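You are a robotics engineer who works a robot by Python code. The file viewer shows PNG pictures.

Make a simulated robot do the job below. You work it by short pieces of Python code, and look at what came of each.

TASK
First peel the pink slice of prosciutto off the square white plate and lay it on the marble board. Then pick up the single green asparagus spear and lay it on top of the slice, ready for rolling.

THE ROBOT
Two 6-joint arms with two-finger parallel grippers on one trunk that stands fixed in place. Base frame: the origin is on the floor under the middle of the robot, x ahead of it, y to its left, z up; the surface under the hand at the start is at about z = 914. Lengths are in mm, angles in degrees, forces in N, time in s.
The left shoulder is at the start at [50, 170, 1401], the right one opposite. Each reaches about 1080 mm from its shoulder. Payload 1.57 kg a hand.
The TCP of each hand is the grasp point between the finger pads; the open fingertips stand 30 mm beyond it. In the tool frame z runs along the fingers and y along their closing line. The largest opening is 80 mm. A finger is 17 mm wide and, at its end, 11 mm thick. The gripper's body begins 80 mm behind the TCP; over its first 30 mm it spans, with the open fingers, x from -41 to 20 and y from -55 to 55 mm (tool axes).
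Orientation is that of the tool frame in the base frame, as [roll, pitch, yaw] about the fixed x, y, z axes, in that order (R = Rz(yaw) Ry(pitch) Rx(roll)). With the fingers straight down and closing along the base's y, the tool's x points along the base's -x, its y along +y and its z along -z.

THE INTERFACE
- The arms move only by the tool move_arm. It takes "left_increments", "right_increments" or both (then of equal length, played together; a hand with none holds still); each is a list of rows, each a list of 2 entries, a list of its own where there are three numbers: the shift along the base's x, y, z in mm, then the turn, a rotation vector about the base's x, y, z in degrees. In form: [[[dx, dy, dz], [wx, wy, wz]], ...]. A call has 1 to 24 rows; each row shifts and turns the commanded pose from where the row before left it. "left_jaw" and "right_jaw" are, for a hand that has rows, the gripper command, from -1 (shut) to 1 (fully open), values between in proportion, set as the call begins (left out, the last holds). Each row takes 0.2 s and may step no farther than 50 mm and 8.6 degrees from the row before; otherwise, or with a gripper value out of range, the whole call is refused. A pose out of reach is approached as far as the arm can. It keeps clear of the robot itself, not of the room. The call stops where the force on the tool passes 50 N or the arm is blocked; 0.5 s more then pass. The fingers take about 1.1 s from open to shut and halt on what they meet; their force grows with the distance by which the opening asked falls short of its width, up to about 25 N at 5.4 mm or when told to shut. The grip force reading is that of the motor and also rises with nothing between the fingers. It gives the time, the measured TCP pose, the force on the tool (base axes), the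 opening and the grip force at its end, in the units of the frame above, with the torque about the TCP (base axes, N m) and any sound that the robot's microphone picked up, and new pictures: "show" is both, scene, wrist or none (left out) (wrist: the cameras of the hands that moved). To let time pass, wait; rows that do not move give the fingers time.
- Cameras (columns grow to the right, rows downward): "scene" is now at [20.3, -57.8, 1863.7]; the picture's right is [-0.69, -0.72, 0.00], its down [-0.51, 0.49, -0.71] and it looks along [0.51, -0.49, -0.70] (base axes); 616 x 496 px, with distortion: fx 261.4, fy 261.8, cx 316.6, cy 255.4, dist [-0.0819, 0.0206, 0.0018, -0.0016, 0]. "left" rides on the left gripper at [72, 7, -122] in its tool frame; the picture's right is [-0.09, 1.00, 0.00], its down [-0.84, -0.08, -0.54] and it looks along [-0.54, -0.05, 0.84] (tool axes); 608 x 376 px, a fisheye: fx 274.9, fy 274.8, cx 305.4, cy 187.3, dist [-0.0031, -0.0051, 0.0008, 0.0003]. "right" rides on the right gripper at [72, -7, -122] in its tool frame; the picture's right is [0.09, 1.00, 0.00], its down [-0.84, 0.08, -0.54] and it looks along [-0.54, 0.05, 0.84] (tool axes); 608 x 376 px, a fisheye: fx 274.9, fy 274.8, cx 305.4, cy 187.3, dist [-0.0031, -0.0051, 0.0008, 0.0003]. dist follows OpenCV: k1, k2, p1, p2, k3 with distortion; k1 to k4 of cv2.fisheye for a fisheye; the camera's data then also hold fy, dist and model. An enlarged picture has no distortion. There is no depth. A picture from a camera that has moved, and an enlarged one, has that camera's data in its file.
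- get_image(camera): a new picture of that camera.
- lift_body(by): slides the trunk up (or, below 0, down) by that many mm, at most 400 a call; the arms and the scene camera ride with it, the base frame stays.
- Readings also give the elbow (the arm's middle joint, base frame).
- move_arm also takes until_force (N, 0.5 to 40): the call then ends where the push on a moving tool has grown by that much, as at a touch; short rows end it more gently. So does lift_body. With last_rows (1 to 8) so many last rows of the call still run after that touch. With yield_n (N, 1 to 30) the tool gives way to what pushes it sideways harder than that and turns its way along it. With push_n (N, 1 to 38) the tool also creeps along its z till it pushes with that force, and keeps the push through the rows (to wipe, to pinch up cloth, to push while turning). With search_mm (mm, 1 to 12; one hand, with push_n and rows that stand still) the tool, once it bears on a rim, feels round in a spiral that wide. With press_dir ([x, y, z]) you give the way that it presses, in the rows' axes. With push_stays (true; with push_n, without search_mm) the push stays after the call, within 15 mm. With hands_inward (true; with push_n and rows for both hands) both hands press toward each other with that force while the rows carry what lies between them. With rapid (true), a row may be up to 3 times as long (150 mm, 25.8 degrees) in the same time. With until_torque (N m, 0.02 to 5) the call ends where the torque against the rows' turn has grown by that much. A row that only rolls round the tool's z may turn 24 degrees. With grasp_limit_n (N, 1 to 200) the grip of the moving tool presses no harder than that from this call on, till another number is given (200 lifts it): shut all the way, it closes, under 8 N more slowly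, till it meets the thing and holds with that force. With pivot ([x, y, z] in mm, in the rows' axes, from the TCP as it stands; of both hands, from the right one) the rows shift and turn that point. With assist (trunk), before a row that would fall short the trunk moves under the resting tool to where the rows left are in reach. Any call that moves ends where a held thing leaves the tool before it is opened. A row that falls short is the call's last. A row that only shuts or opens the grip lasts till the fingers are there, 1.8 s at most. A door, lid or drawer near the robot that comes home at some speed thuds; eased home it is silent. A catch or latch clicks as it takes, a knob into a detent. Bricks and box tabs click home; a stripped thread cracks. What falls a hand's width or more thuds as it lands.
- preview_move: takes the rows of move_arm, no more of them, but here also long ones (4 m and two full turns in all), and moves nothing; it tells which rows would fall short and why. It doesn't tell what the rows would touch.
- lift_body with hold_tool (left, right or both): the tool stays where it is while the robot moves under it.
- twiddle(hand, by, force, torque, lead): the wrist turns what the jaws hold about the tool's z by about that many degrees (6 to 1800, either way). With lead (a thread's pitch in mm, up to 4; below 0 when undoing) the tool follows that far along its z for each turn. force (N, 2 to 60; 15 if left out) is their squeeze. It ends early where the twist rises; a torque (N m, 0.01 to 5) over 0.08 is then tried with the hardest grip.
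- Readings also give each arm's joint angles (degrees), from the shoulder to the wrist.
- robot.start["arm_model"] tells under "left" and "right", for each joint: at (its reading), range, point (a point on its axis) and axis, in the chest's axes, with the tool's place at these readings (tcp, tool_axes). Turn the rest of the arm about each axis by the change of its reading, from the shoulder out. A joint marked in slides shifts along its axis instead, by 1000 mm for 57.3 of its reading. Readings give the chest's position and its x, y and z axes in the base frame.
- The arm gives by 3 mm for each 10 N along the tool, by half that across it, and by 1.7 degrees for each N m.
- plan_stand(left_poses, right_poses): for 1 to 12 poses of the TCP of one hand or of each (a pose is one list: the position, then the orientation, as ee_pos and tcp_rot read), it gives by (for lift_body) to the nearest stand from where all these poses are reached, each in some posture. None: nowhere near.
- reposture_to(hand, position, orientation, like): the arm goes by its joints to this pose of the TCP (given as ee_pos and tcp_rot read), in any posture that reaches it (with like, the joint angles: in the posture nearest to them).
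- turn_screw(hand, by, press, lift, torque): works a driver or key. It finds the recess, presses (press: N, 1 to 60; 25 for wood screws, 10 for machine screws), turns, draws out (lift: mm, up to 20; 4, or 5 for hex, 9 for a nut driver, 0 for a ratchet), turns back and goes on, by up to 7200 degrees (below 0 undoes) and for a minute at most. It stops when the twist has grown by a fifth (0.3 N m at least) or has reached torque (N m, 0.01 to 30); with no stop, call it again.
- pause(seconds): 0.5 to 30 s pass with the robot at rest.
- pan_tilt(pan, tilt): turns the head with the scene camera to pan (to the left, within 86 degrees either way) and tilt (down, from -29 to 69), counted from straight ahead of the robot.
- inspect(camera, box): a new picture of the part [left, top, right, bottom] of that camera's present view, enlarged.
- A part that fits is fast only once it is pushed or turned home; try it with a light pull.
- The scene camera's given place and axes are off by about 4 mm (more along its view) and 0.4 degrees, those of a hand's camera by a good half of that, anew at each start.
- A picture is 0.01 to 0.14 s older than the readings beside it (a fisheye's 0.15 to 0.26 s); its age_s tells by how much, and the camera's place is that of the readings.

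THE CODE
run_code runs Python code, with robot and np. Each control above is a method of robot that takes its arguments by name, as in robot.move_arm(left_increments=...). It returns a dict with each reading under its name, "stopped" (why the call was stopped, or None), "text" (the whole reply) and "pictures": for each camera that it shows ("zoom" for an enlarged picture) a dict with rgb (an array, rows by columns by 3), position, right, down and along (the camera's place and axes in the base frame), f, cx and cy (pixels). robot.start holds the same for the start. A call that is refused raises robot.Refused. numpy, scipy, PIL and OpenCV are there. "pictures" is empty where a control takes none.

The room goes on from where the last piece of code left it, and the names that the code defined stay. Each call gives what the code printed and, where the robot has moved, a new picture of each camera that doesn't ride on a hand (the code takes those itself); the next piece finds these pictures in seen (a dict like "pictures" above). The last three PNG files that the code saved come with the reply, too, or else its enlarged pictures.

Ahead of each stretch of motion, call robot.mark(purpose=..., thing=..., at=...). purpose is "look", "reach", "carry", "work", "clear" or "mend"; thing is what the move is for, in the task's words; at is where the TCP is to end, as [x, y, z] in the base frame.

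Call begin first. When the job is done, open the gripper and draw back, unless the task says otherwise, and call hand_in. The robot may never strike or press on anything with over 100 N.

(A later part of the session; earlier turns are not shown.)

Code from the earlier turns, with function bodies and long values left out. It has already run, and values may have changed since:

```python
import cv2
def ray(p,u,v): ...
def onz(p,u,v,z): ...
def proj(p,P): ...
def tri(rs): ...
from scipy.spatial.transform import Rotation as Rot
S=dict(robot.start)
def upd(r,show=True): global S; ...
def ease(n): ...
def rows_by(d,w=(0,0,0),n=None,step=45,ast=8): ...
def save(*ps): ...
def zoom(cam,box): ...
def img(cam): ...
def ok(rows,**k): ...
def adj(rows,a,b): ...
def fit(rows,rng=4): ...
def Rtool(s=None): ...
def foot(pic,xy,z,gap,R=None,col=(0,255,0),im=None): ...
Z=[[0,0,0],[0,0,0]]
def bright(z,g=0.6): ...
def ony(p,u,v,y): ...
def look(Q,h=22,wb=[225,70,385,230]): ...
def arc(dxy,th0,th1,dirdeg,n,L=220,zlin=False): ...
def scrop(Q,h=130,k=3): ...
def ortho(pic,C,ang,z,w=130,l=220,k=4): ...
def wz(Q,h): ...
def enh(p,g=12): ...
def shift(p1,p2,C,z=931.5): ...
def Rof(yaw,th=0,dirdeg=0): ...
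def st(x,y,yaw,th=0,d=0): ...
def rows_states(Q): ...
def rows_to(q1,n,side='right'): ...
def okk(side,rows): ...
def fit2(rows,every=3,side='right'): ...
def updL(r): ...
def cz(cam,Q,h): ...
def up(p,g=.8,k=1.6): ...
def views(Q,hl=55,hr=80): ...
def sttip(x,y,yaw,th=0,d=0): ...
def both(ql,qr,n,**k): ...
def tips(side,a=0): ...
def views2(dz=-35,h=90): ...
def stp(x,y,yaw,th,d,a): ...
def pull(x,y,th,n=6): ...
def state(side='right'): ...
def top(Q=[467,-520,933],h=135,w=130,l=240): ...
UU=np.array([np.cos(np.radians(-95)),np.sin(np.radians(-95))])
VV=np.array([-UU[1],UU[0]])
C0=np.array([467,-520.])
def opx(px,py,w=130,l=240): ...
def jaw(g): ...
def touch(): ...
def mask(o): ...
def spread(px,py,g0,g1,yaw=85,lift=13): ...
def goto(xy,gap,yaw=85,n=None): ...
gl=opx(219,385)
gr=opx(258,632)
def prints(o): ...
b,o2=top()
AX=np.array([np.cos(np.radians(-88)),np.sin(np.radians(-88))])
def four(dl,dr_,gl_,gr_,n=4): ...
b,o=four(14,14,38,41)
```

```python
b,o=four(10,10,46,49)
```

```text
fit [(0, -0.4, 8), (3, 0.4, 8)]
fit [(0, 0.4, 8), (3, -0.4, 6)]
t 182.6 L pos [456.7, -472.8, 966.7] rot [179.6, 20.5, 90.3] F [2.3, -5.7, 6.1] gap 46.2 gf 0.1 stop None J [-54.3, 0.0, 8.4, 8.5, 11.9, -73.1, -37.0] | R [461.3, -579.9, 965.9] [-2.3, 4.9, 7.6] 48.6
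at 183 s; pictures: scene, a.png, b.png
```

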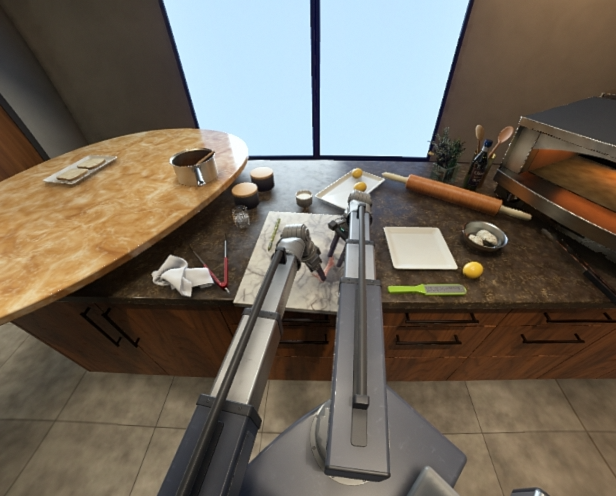

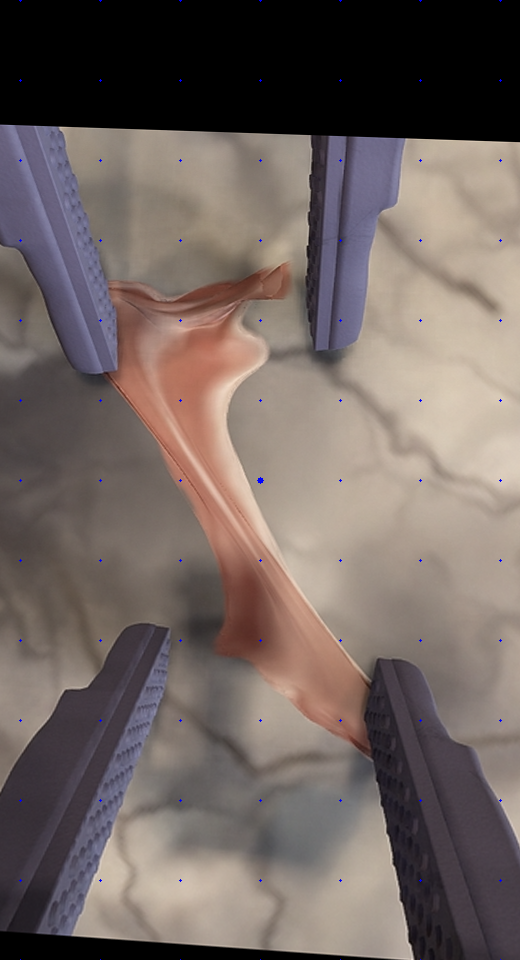

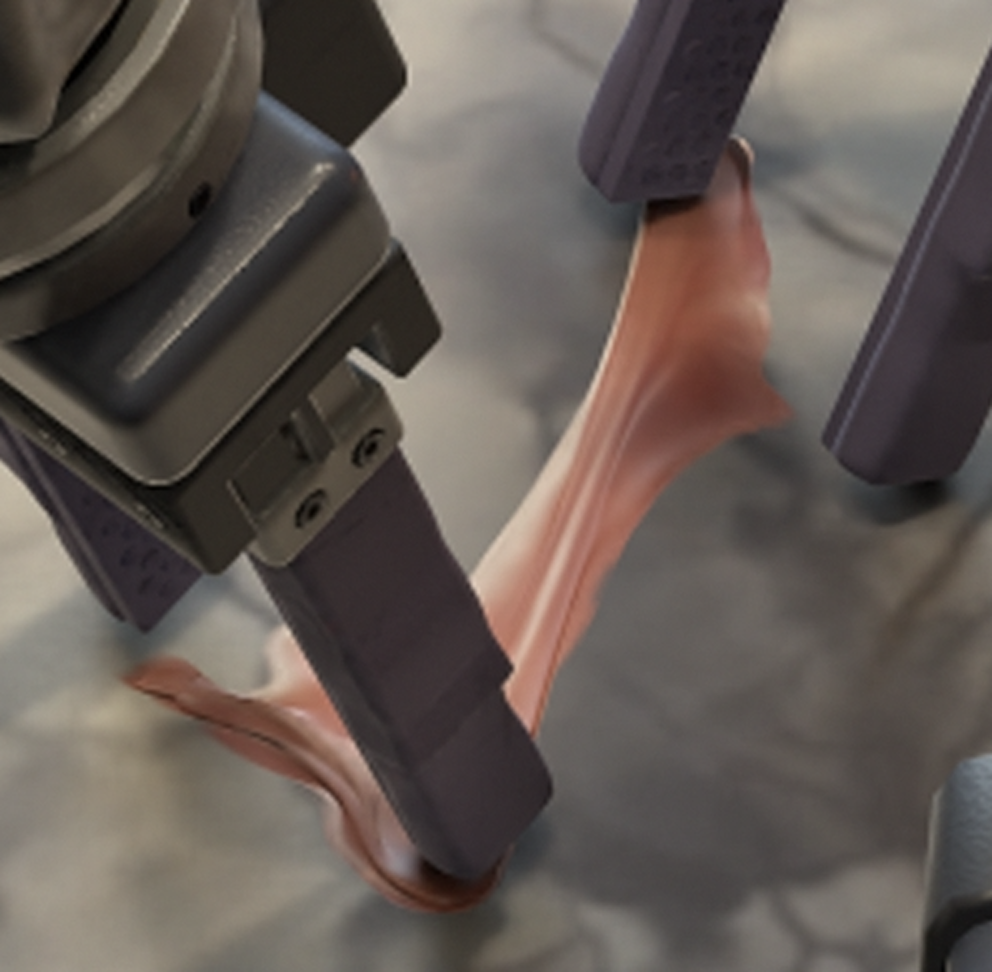

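```python
robot.mark(purpose='mend',thing='pink slice of prosciutto',at=[459,-527,966])
updL(robot.lift_body(by=27))
g=opx(228,500)
both(st(575,-300,70,35,-115),st(g[0],g[1],112),13,left_jaw=1,right_jaw=jaw(40))
b,o=top();a=cz('left',[467,-520,933],60)
save(np.hstack([o,ortho(a,[467,-520],-95,934,w=130,l=240)]),b)
```

```text
t 183.6 L pos [458.6, -470.8, 991.3] rot [179.6, 20.0, 90.0] F [-0.2, 0.0, -0.6] gap 46.3 gf 0.1 stop None J [-54.2, 0.0, 8.4, 8.5, 11.6, -73.5, -37.4] | R [463.1, -582.6, 991.9] [-0.9, 0.0, -0.7] 49.1
fit [(0, 0.0, 7), (3, 0.0, 7), (6, 0.8, 7), (9, -0.4, 8), (12, -0.4, 8)]
fit [(0, 0.0, 9), (3, 0.0, 7), (6, 0.8, 7), (9, -0.8, 7), (12, -0.4, 8)]
every row is in reach
t 187.0 L pos [574.6, -300.0, 1018.3] rot [-176.5, 35.1, 70.9] F [0.0, 0.5, -0.4] gap 79.7 gf 0.0 stop None J [-31.4, 0.0, 7.9, 8.0, 35.1, -86.3, -79.9] | R [458.1, -525.8, 977.6] [-0.1, 0.0, -0.3] 40.2
at 187 s; pictures: scene, a.png, b.png
```

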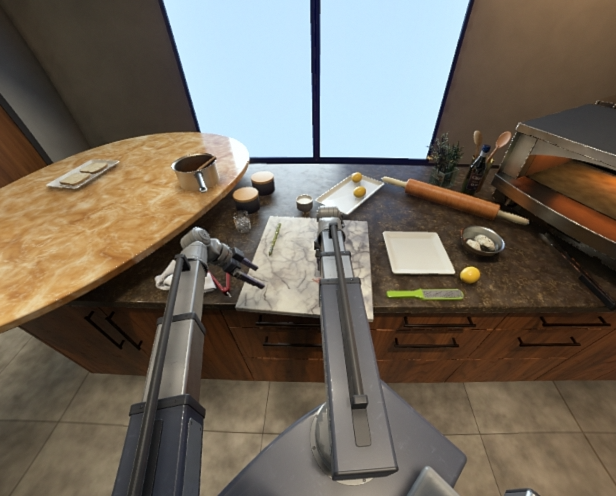

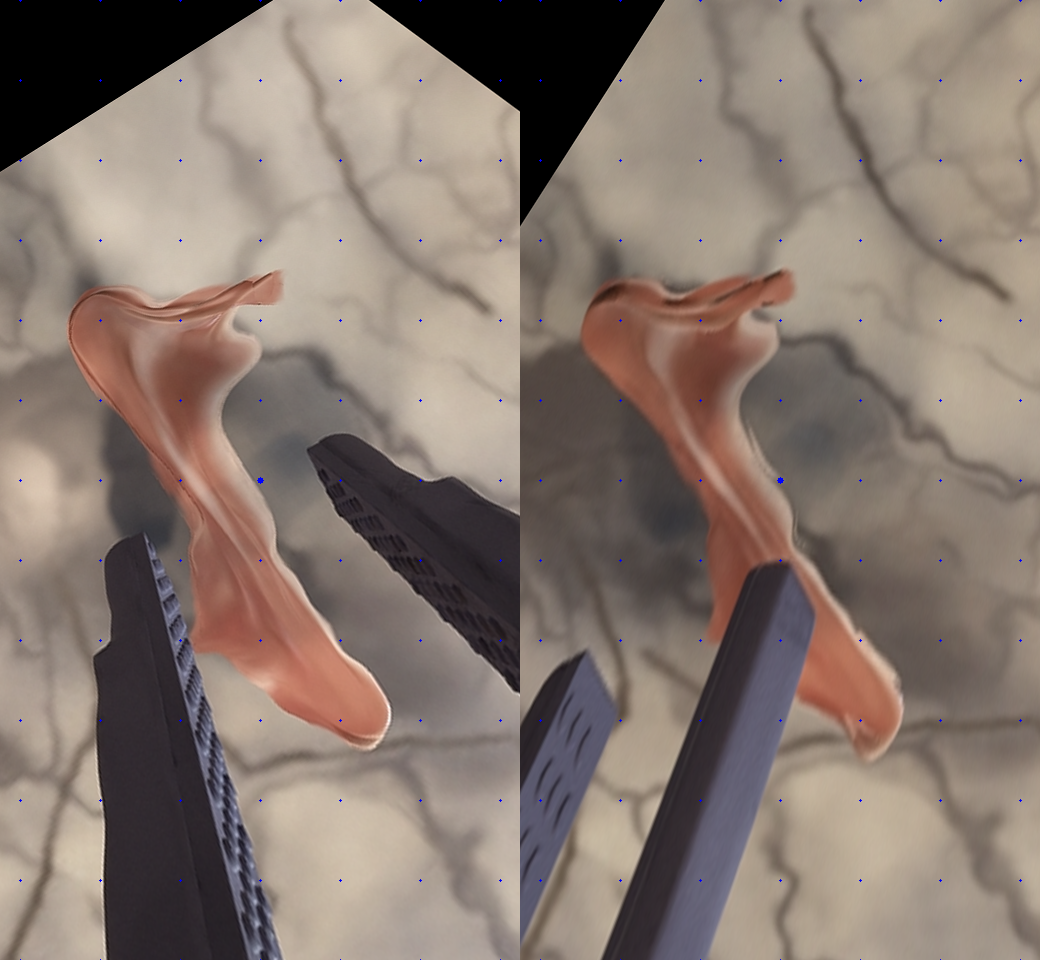

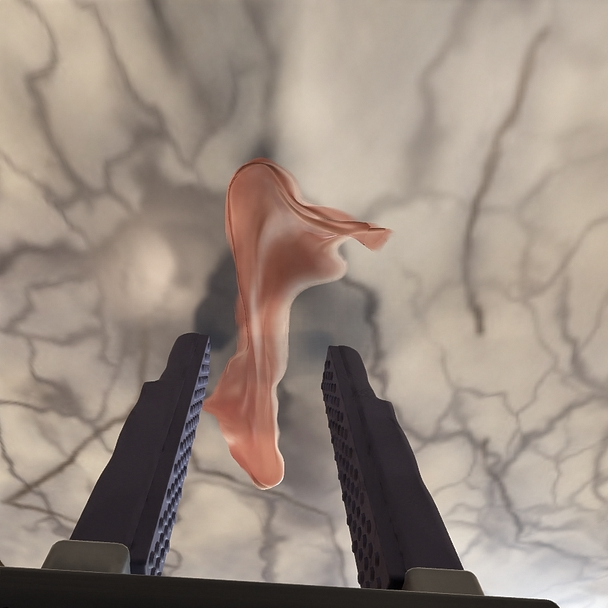

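```python
def goto(xy,gap,yaw=85,n=None):
    d=np.linalg.norm(np.array(xy)-S['right_ee_pos'][:2]);dg=abs(gap-S['right_finger_gap']);dy=abs(yaw-state()[2])
    n=n or int(max(2,np.ceil(d/18),np.ceil(dg/5.5),np.ceil(dy/5.5)))
    upd(robot.move_arm(right_increments=fit2(rows_to(st(xy[0],xy[1],yaw),n)),right_jaw=jaw(gap)))
def spread(px,py,g0,g1,yaw=85,lift=12):
    g=opx(px,py)
    robot.mark(purpose='mend',thing='pink slice of prosciutto',at=[g[0],g[1],966])
    if S['right_ee_pos'][2]<972: upd(robot.lift_body(by=lift),False)
    goto(g,g0,yaw);touch()
    b0,o0=top()
    upd(robot.move_arm(right_increments=[Z],right_jaw=jaw(g1)))
    b,o=top();a=cz('left',[467,-520,933],60);oa=ortho(a,[467,-520],-95,934,w=130,l=240)
    print('area',(mask(o)|mask(oa)).sum()/16)
    save(np.hstack([o0,o,oa]));return b,o,a
b,o,a=spread(229,505,8,38,yaw=112)
```

```text
fit [(0, 0.4, 8), (3, -0.5, 8), (5, 0.6, 9)]
t 190.3 pos [460.3, -522.7, 979.9] rot [-179.9, -0.2, 111.8] F [0.0, -0.7, -0.4] gap 8.7 gf 0.2 stop None | LF [0.1, 0.7, -0.1] J [40.7, 0.0, 4.0, 4.0, 0.0, -90.2, 27.5]
t 192.0 pos [458.7, -523.8, 965.2] rot [-179.8, -0.1, 111.8] F [0.6, -2.4, 9.2] gap 1.9 gf 1.2 stop the force on the tool changed by as much as was asked; the commanded pose is now the measured one | LF [1.0, -0.6, -0.6] J [40.7, 0.0, 4.0, 4.0, -0.1, -90.2, 27.5]
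t 193.2 pos [458.7, -523.7, 965.2] rot [-179.8, -0.1, 111.8] F [-0.6, -0.5, 6.5] gap 37.6 gf 0.0 stop None | LF [0.1, 0.7, 0.7] J [40.7, 0.0, 4.0, 4.0, -0.1, -90.2, 27.5]
area 4857.0
at 193 s; pictures: scene, a.png
```

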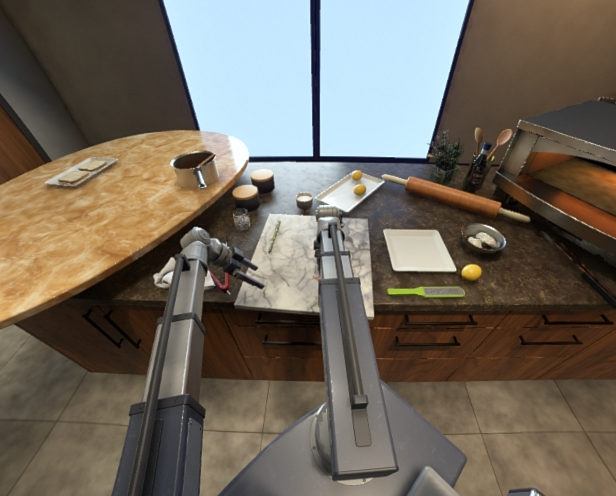

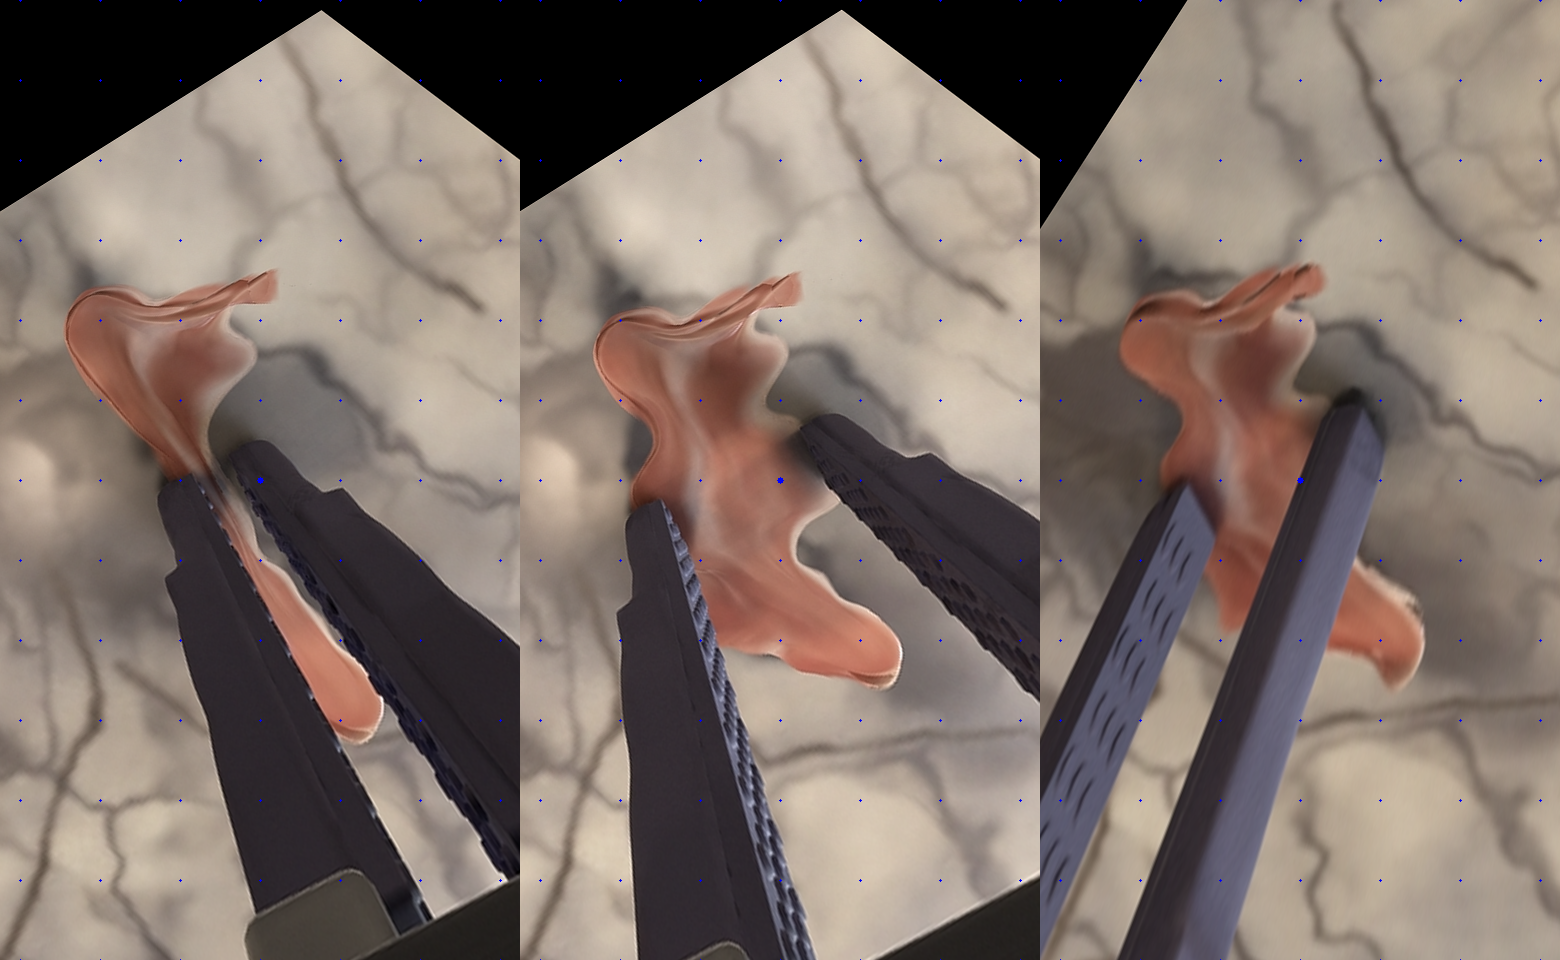

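```python
b,o,a=spread(240,588,13,42,yaw=118)
```

```text
fit [(0, 0.0, 7), (3, 0.0, 7), (4, 0.8, 7)]
t 196.1 pos [458.1, -546.2, 976.5] rot [179.8, 0.0, 118.1] F [0.8, -0.8, -0.9] gap 12.9 gf 0.2 stop None | LF [1.2, 0.6, 0.4] J [42.7, 0.0, 4.4, 4.4, 0.2, -89.9, 19.2]
t 197.7 pos [457.9, -546.5, 965.4] rot [179.9, 0.1, 118.1] F [-0.7, -0.6, 6.9] gap 13.0 gf 0.2 stop the force on the tool changed by as much as was asked; the commanded pose is now the measured one | LF [0.6, 0.4, -0.6] J [42.7, 0.0, 4.4, 4.4, 0.1, -89.8, 19.3]
t 199.1 pos [458.2, -546.2, 965.4] rot [179.8, 0.2, 118.0] F [0.8, 0.7, 6.8] gap 41.4 gf 0.2 stop None | LF [0.5, -0.6, -0.4] J [42.6, 0.0, 4.4, 4.4, 0.0, -89.9, 19.3]
area 4665.625
at 199 s; pictures: scene, a.png
```

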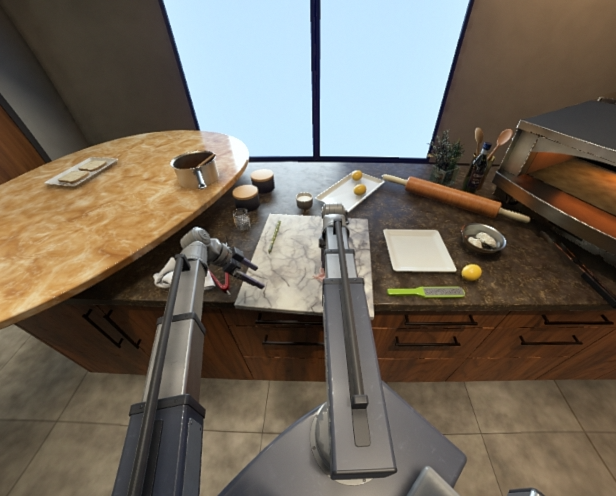

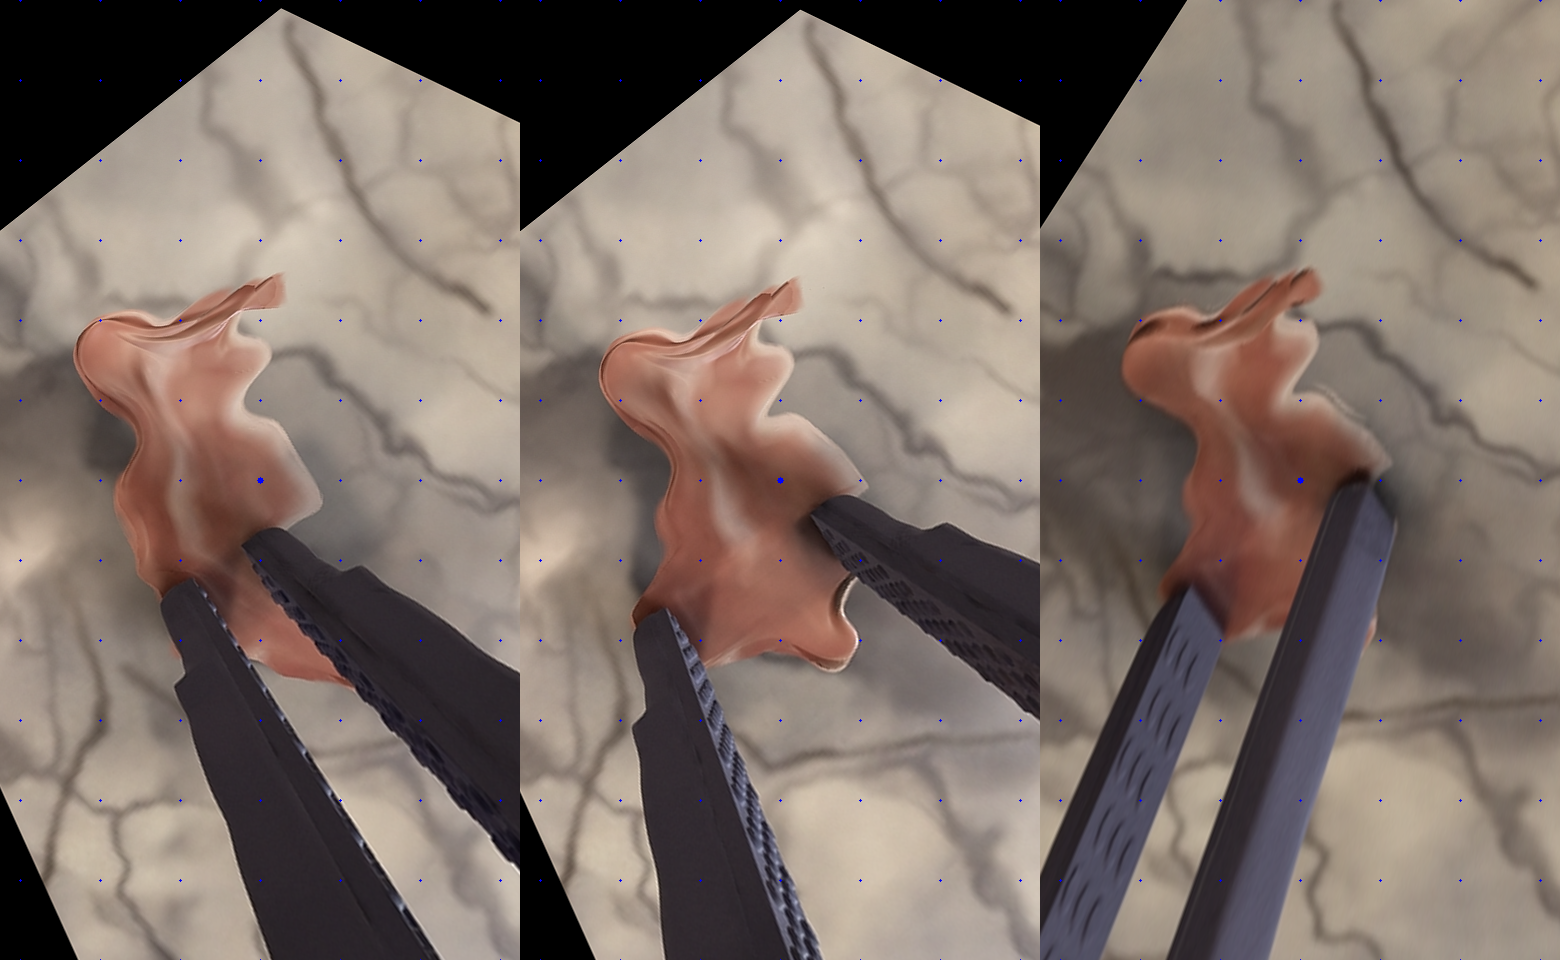

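```python
b,o,a=spread(186,422,13,42,yaw=108)
```

```text
fit [(0, 0.0, 7), (3, 0.0, 7), (5, 0.8, 7)]
t 201.7 pos [450.7, -505.2, 976.4] rot [179.9, -0.1, 108.1] F [-0.7, -0.1, 0.6] gap 20.2 gf 0.1 stop None | LF [0.4, -0.1, 1.0] J [39.8, 0.0, 3.4, 3.4, 0.1, -90.0, 32.1]
t 203.3 pos [449.4, -504.9, 965.2] rot [-180.0, -0.1, 108.0] F [1.5, -1.7, 8.3] gap 12.8 gf 0.1 stop the force on the tool changed by as much as was asked; the commanded pose is now the measured one | LF [-0.9, 0.4, -0.1] J [39.8, 0.0, 3.5, 3.5, 0.0, -90.1, 32.3]
t 204.8 pos [449.3, -504.7, 965.2] rot [180.0, -0.1, 107.9] F [0.0, -0.2, 6.3] gap 41.1 gf 0.0 stop None | LF [-0.6, 0.3, 0.0] J [39.8, 0.0, 3.5, 3.5, 0.0, -90.1, 32.3]
area 4871.5625
at 205 s; pictures: scene, a.png
```

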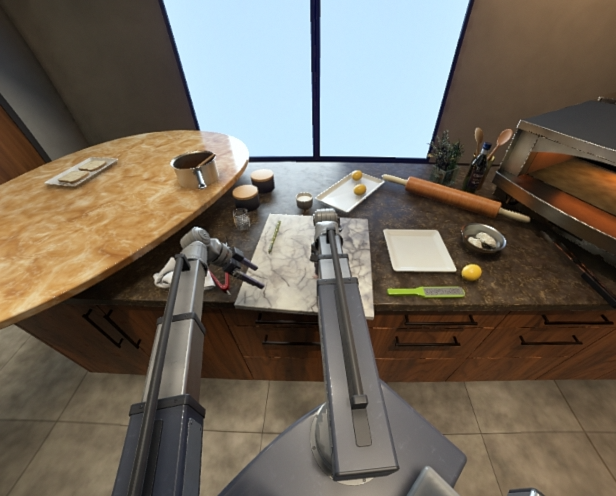

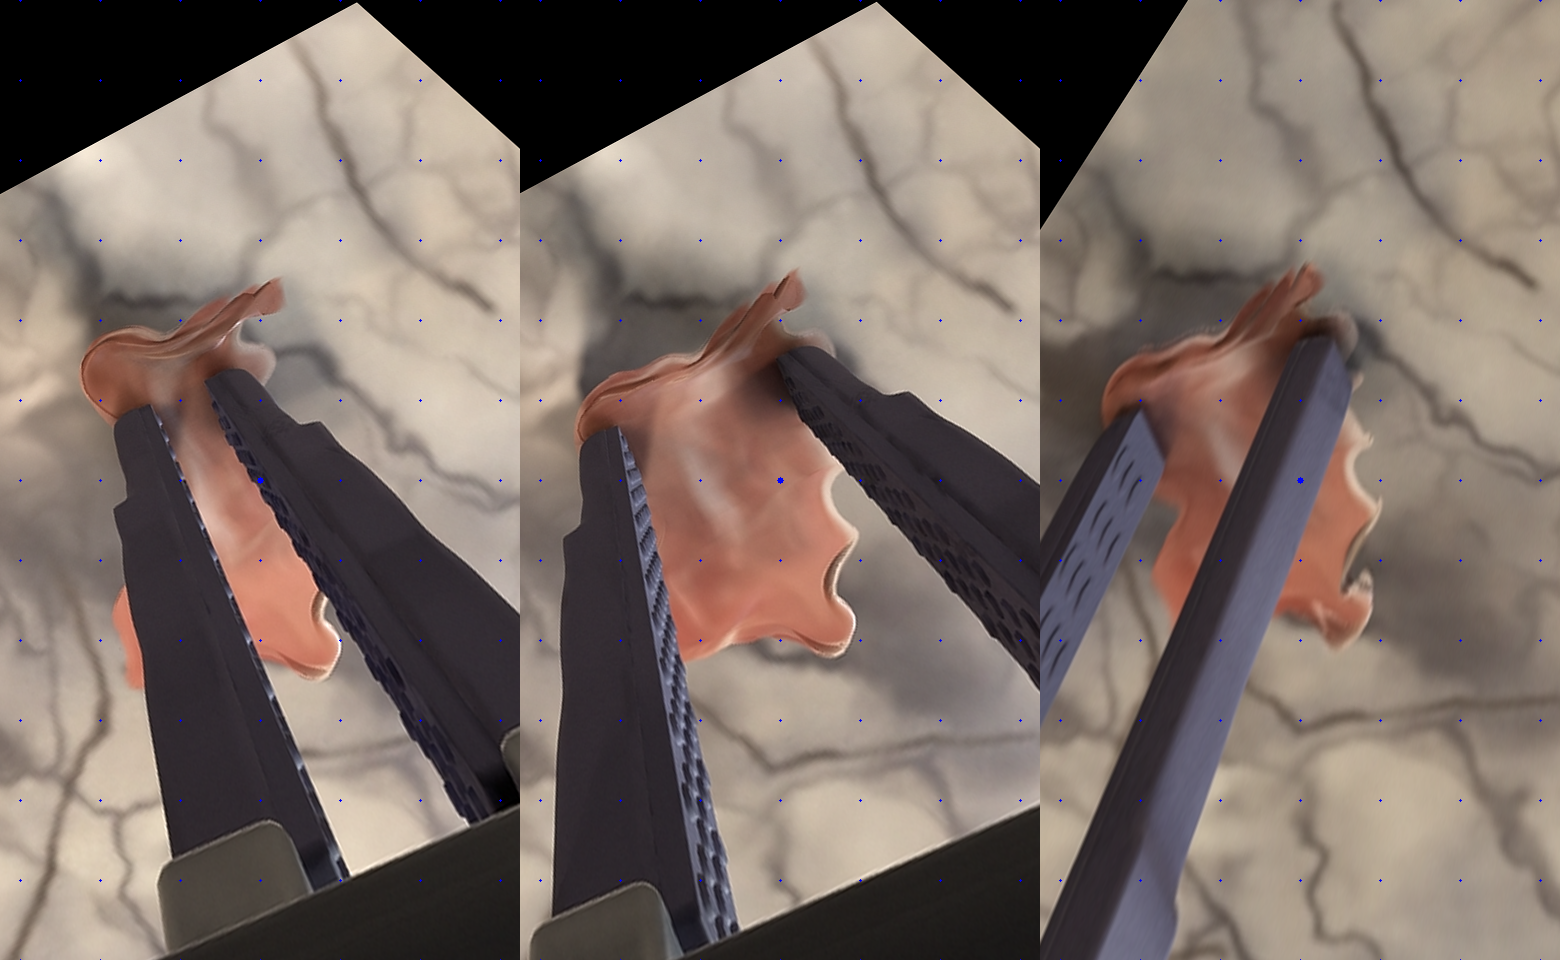

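```python
g=opx(238,628)
robot.mark(purpose='mend',thing='pink slice of prosciutto',at=[g[0],g[1],966])
upd(robot.lift_body(by=9),False)
upd(robot.move_arm(right_increments=fit2(rows_to(stp(g[0],g[1],94,20,94,-8.5),8)),right_jaw=jaw(28)))
b,o=top();a=cz('left',[467,-520,933],55)
save(np.hstack([prints(o),ortho(a,[467,-520],-95,934,w=130,l=240)]),cz('right',[455,-520,933],90))
print(mask(o).sum()/16)
```

```text
fit [(0, -0.4, 8), (3, 0.0, 7), (6, 0.8, 7), (7, -0.4, 8)]
t 208.2 pos [456.6, -560.2, 986.8] rot [-179.7, -20.0, 93.9] F [-0.7, 0.0, 0.8] gap 27.0 gf 0.1 stop None | LF [0.5, -0.3, -0.1] J [48.3, 0.0, 6.3, 6.3, 12.4, -105.8, 39.5]
4079.0
at 208 s; pictures: scene, a.png, b.png
```

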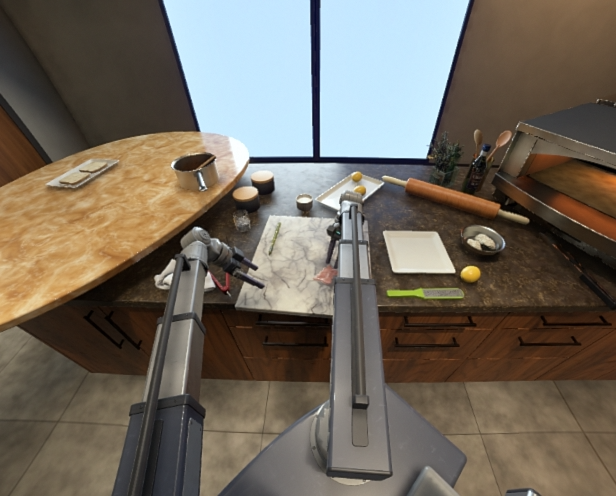

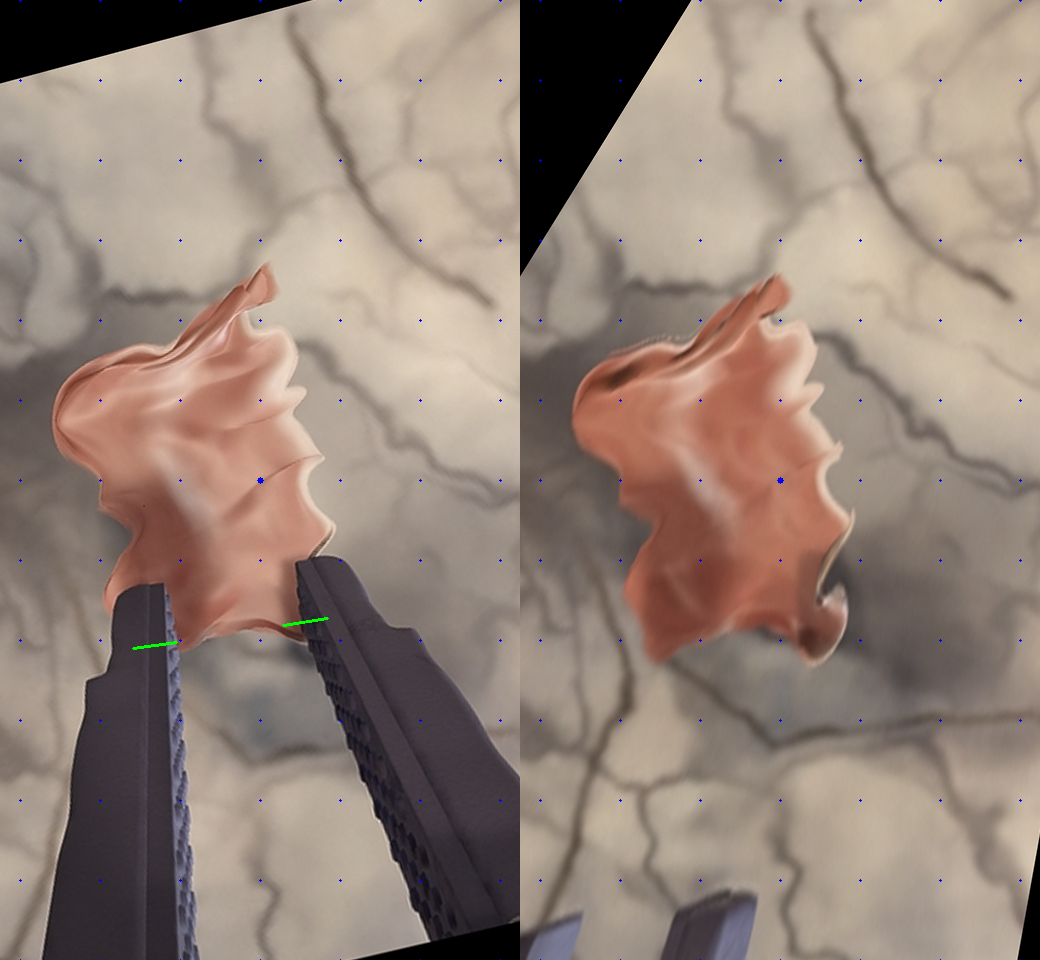

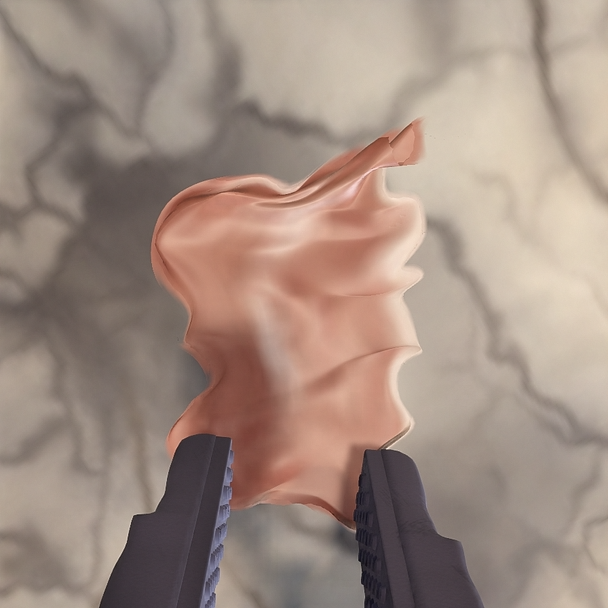

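```python
gl=opx(181,382);gr=opx(230,617)
robot.mark(purpose='mend',thing='pink slice of prosciutto',at=[gl[0],gl[1],966])
both(stp(gl[0],gl[1],99,20,-81,8.5),stp(gr[0],gr[1],94,20,94,-8.5),12,left_jaw=jaw(31),right_jaw=jaw(28))
print(tips('left',8.5),tips('right',-8.5),state('left'),state('right'))
def lev(side):
    R=Rot.from_euler('xyz',S[side+'_tcp_rot'],degrees=True);x=R.apply([1,0,0]);x[2]=0;x/=np.linalg.norm(x)
    F=np.array(S[side+'_wrist_force']);T=np.array(S[side+'_ft_torque'])*1000
    r=tips(side,8.5 if side=='left' else -8.5)-np.array(S[side+'_ee_pos'])
    Tc=T-np.cross(r,F)
    print(side,'roll',round(np.degrees(np.arcsin(R.apply([0,1,0])[2])),2),'F',F,'imbalance N',round(Tc@x/(S[side+'_finger_gap']/2+4),1))
lev('left');lev('right')
b,o2=top();save(np.hstack([prints(o),prints(o2)]))
```

```text
fit [(0, -0.4, 8), (3, 0.4, 8), (6, 0.8, 7), (9, 0.0, 7), (11, -0.8, 7)]
fit [(0, -1.1, 8), (3, 0.4, 10), (6, -0.1, 9), (9, 0.4, 10), (11, -0.4, 8)]
every row is in reach
t 211.1 L pos [448.4, -491.7, 987.6] rot [-180.0, 20.0, 99.0] F [-0.1, 0.1, 0.3] gap 31.1 gf 0.1 stop None J [-56.6, 0.0, 8.6, 8.7, 8.6, -71.7, -25.8] | R [458.1, -554.2, 986.5] [0.1, 0.2, 0.3] 27.0
[ 448.8 -493.9  956.5] [ 458.  -552.   955.4] [ 448.4 -491.7   99.     3.1  -19.8] [ 458.1 -554.2   94.    -1.2   19.9]
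left roll -0.0 F [-0.1  0.1  0.3] imbalance N -1.7
right roll 0.19 F [0.1 0.2 0.3] imbalance N -0.6
at 211 s; pictures: scene, a.png
```

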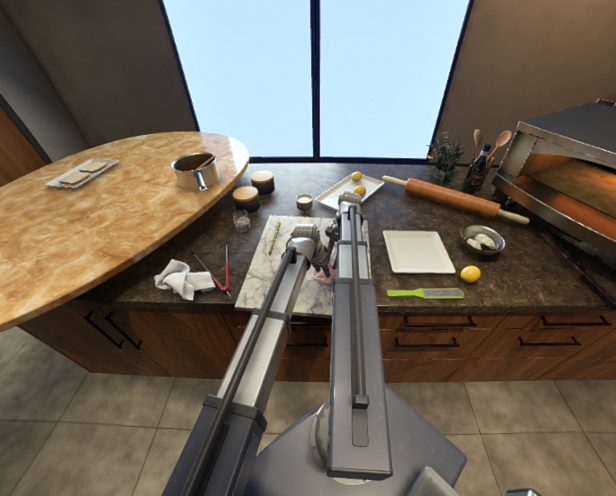

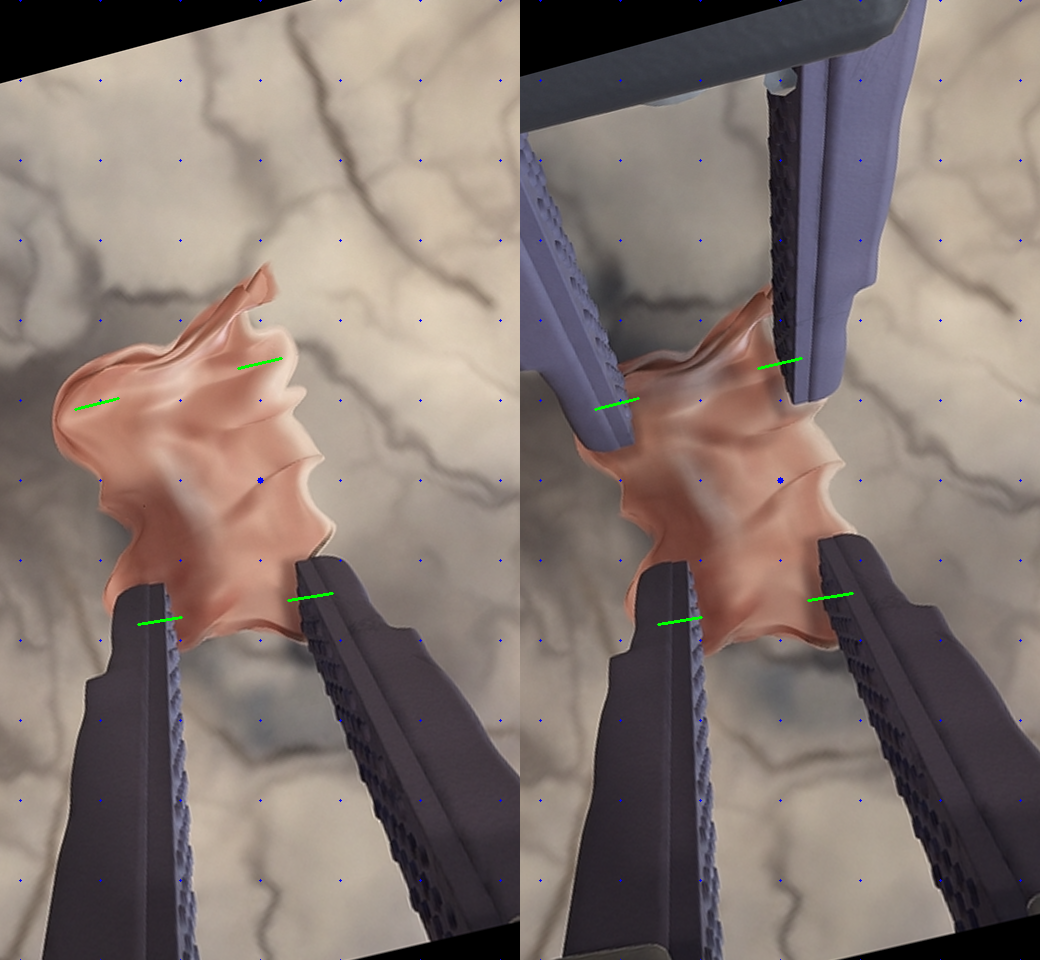

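```python
AX=np.array([np.cos(np.radians(-82)),np.sin(np.radians(-82))])
upd(robot.move_arm(right_increments=fit2(rows_by([*(AX*4.5),0],n=2))))
updL(robot.lift_body(by=-24,until_force=3))
updL(robot.lift_body(by=-2.5))
lev('left');lev('right')
b,o2=top();save(np.hstack([prints(o),prints(o2)]),scrop([455,-525,935],h=248,k=2))
```

```text
fit [(0, 0.0, 7), (1, 0.0, 7)]
t 211.8 pos [457.6, -559.1, 986.0] rot [179.8, -20.1, 94.1] F [0.3, -0.5, -0.3] gap 27.0 gf 0.0 stop None | LF [0.4, -0.1, -0.2] J [48.2, 0.0, 6.3, 6.3, 12.7, -105.6, 39.5]
t 213.9 L pos [449.3, -491.4, 967.0] rot [-180.0, 20.0, 99.0] F [0.1, -0.9, 0.5] gap 31.1 gf 0.0 stop the force on the tool changed by as much as was asked; the commanded pose is now the measured one J [-56.6, 0.0, 8.6, 8.6, 8.6, -71.7, -25.9] | R [458.4, -557.7, 965.4] [0.3, -0.2, 1.5] 27.0
t 214.4 L pos [447.2, -489.9, 966.7] rot [-180.0, 20.4, 99.1] F [0.3, -0.3, 3.5] gap 31.1 gf 0.1 stop None J [-56.6, 0.0, 8.6, 8.7, 8.7, -71.6, -25.8] | R [458.3, -557.8, 965.1] [1.3, -0.6, 23.3] 27.0
left roll -0.0 F [ 0.3 -0.3  3.5] imbalance N -1.0
right roll 0.38 F [ 1.3 -0.6 23.3] imbalance N 1.1
at 214 s; pictures: scene, a.png, b.png
```

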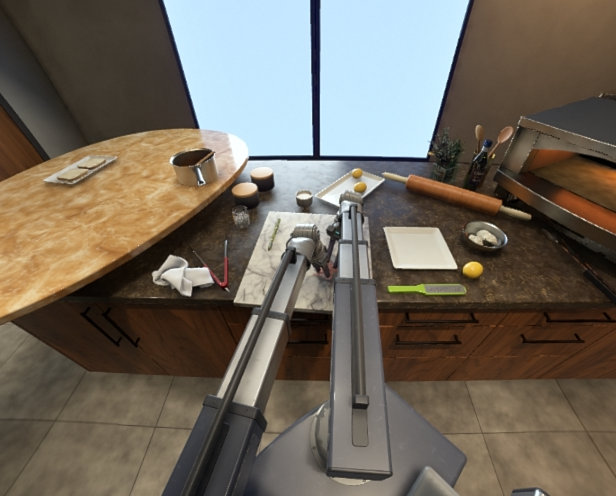

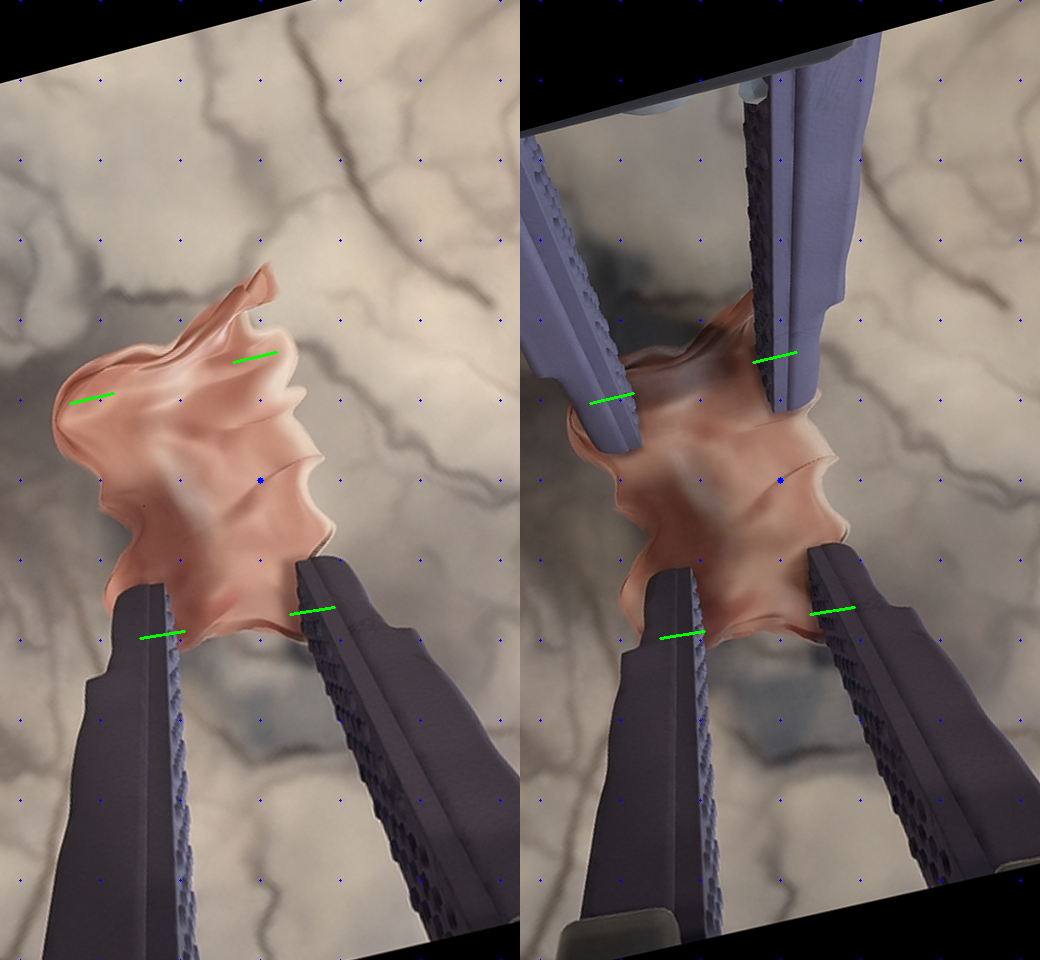

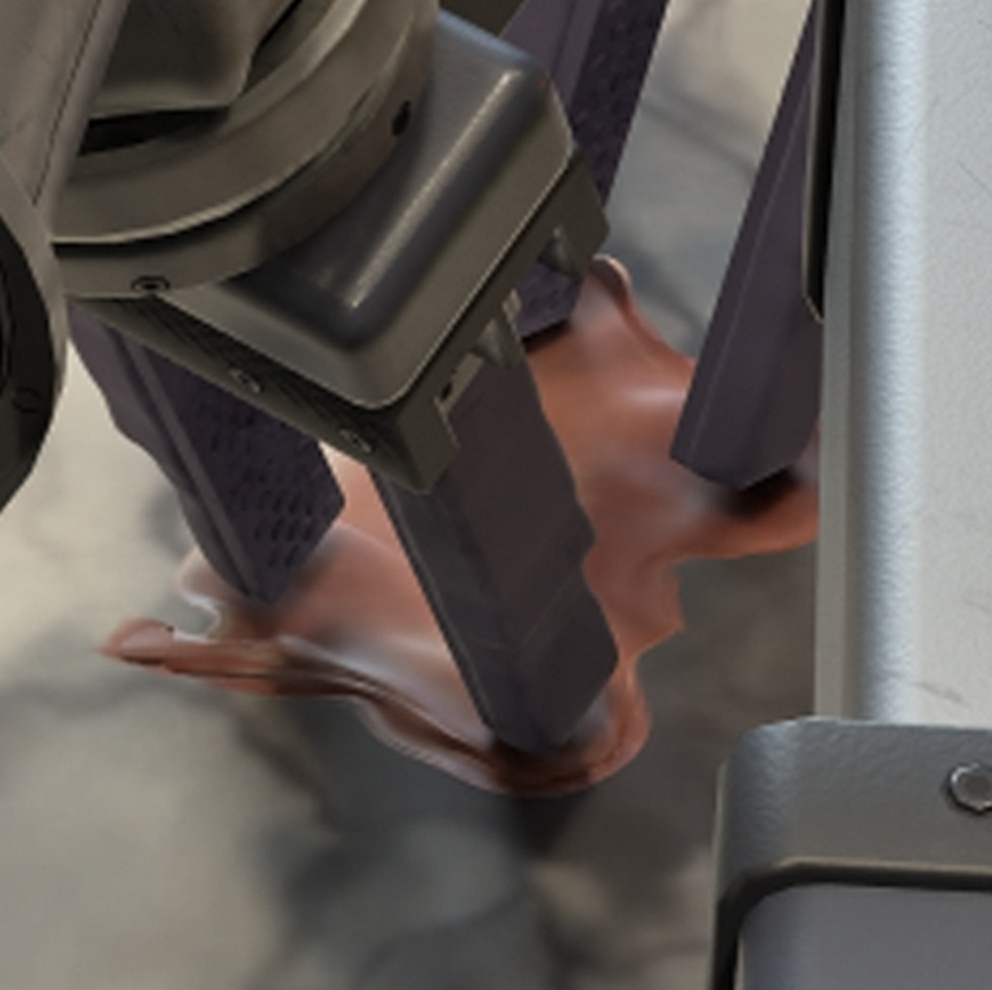

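```python
def four(dl,dr_,gl_,gr_,tl=0,tr=0,n=4,rl_=0,rr_=0):
    out={}
    for side,d,t,ro in (('left',-AX*dl,tl,rl_),('right',AX*dr_,tr,rr_)):
        q=state(side);a=np.arctan2(q[4],q[3]);ax=np.array([np.sin(a),-np.cos(a),0]);y=np.radians(q[2])
        out[side+'_increments']=fit2(rows_by([*d,220*np.sin(np.radians(np.hypot(q[3],q[4])))*np.radians(t)],ax*t+ro*np.array([np.cos(y),np.sin(y),0]),n=n),side=side)
    if gl_: out['left_jaw']=jaw(gl_)
    if gr_: out['right_jaw']=jaw(gr_)
    updL(robot.move_arm(**out));lev('left');lev('right')
    print('span',np.linalg.norm(tips('left',8.5)-tips('right',-8.5)))
    b,o=top();c=scrop([455,-525,935],h=248,k=2);save(prints(o),c);return b,o
b,o2=four(3,3,None,None,tl=-0.9,tr=0.6,n=3)
```

```text
fit [(0, -0.4, 8), (2, 0.8, 7)]
fit [(0, -0.4, 8), (2, 0.4, 8)]
t 215.4 L pos [447.2, -489.6, 966.4] rot [180.0, 20.5, 99.0] F [2.0, -5.6, 36.1] gap 31.1 gf 0.2 stop None J [-56.5, 0.0, 8.6, 8.6, 8.8, -71.4, -25.9] | R [457.4, -560.6, 967.4] [0.5, 0.8, 2.0] 26.7
left roll 0.0 F [ 2.  -5.6 36.1] imbalance N 2.2
right roll 0.19 F [0.5 0.8 2. ] imbalance N -3.2
span 66.44611138993098
at 215 s; pictures: scene, a.png, b.png
```

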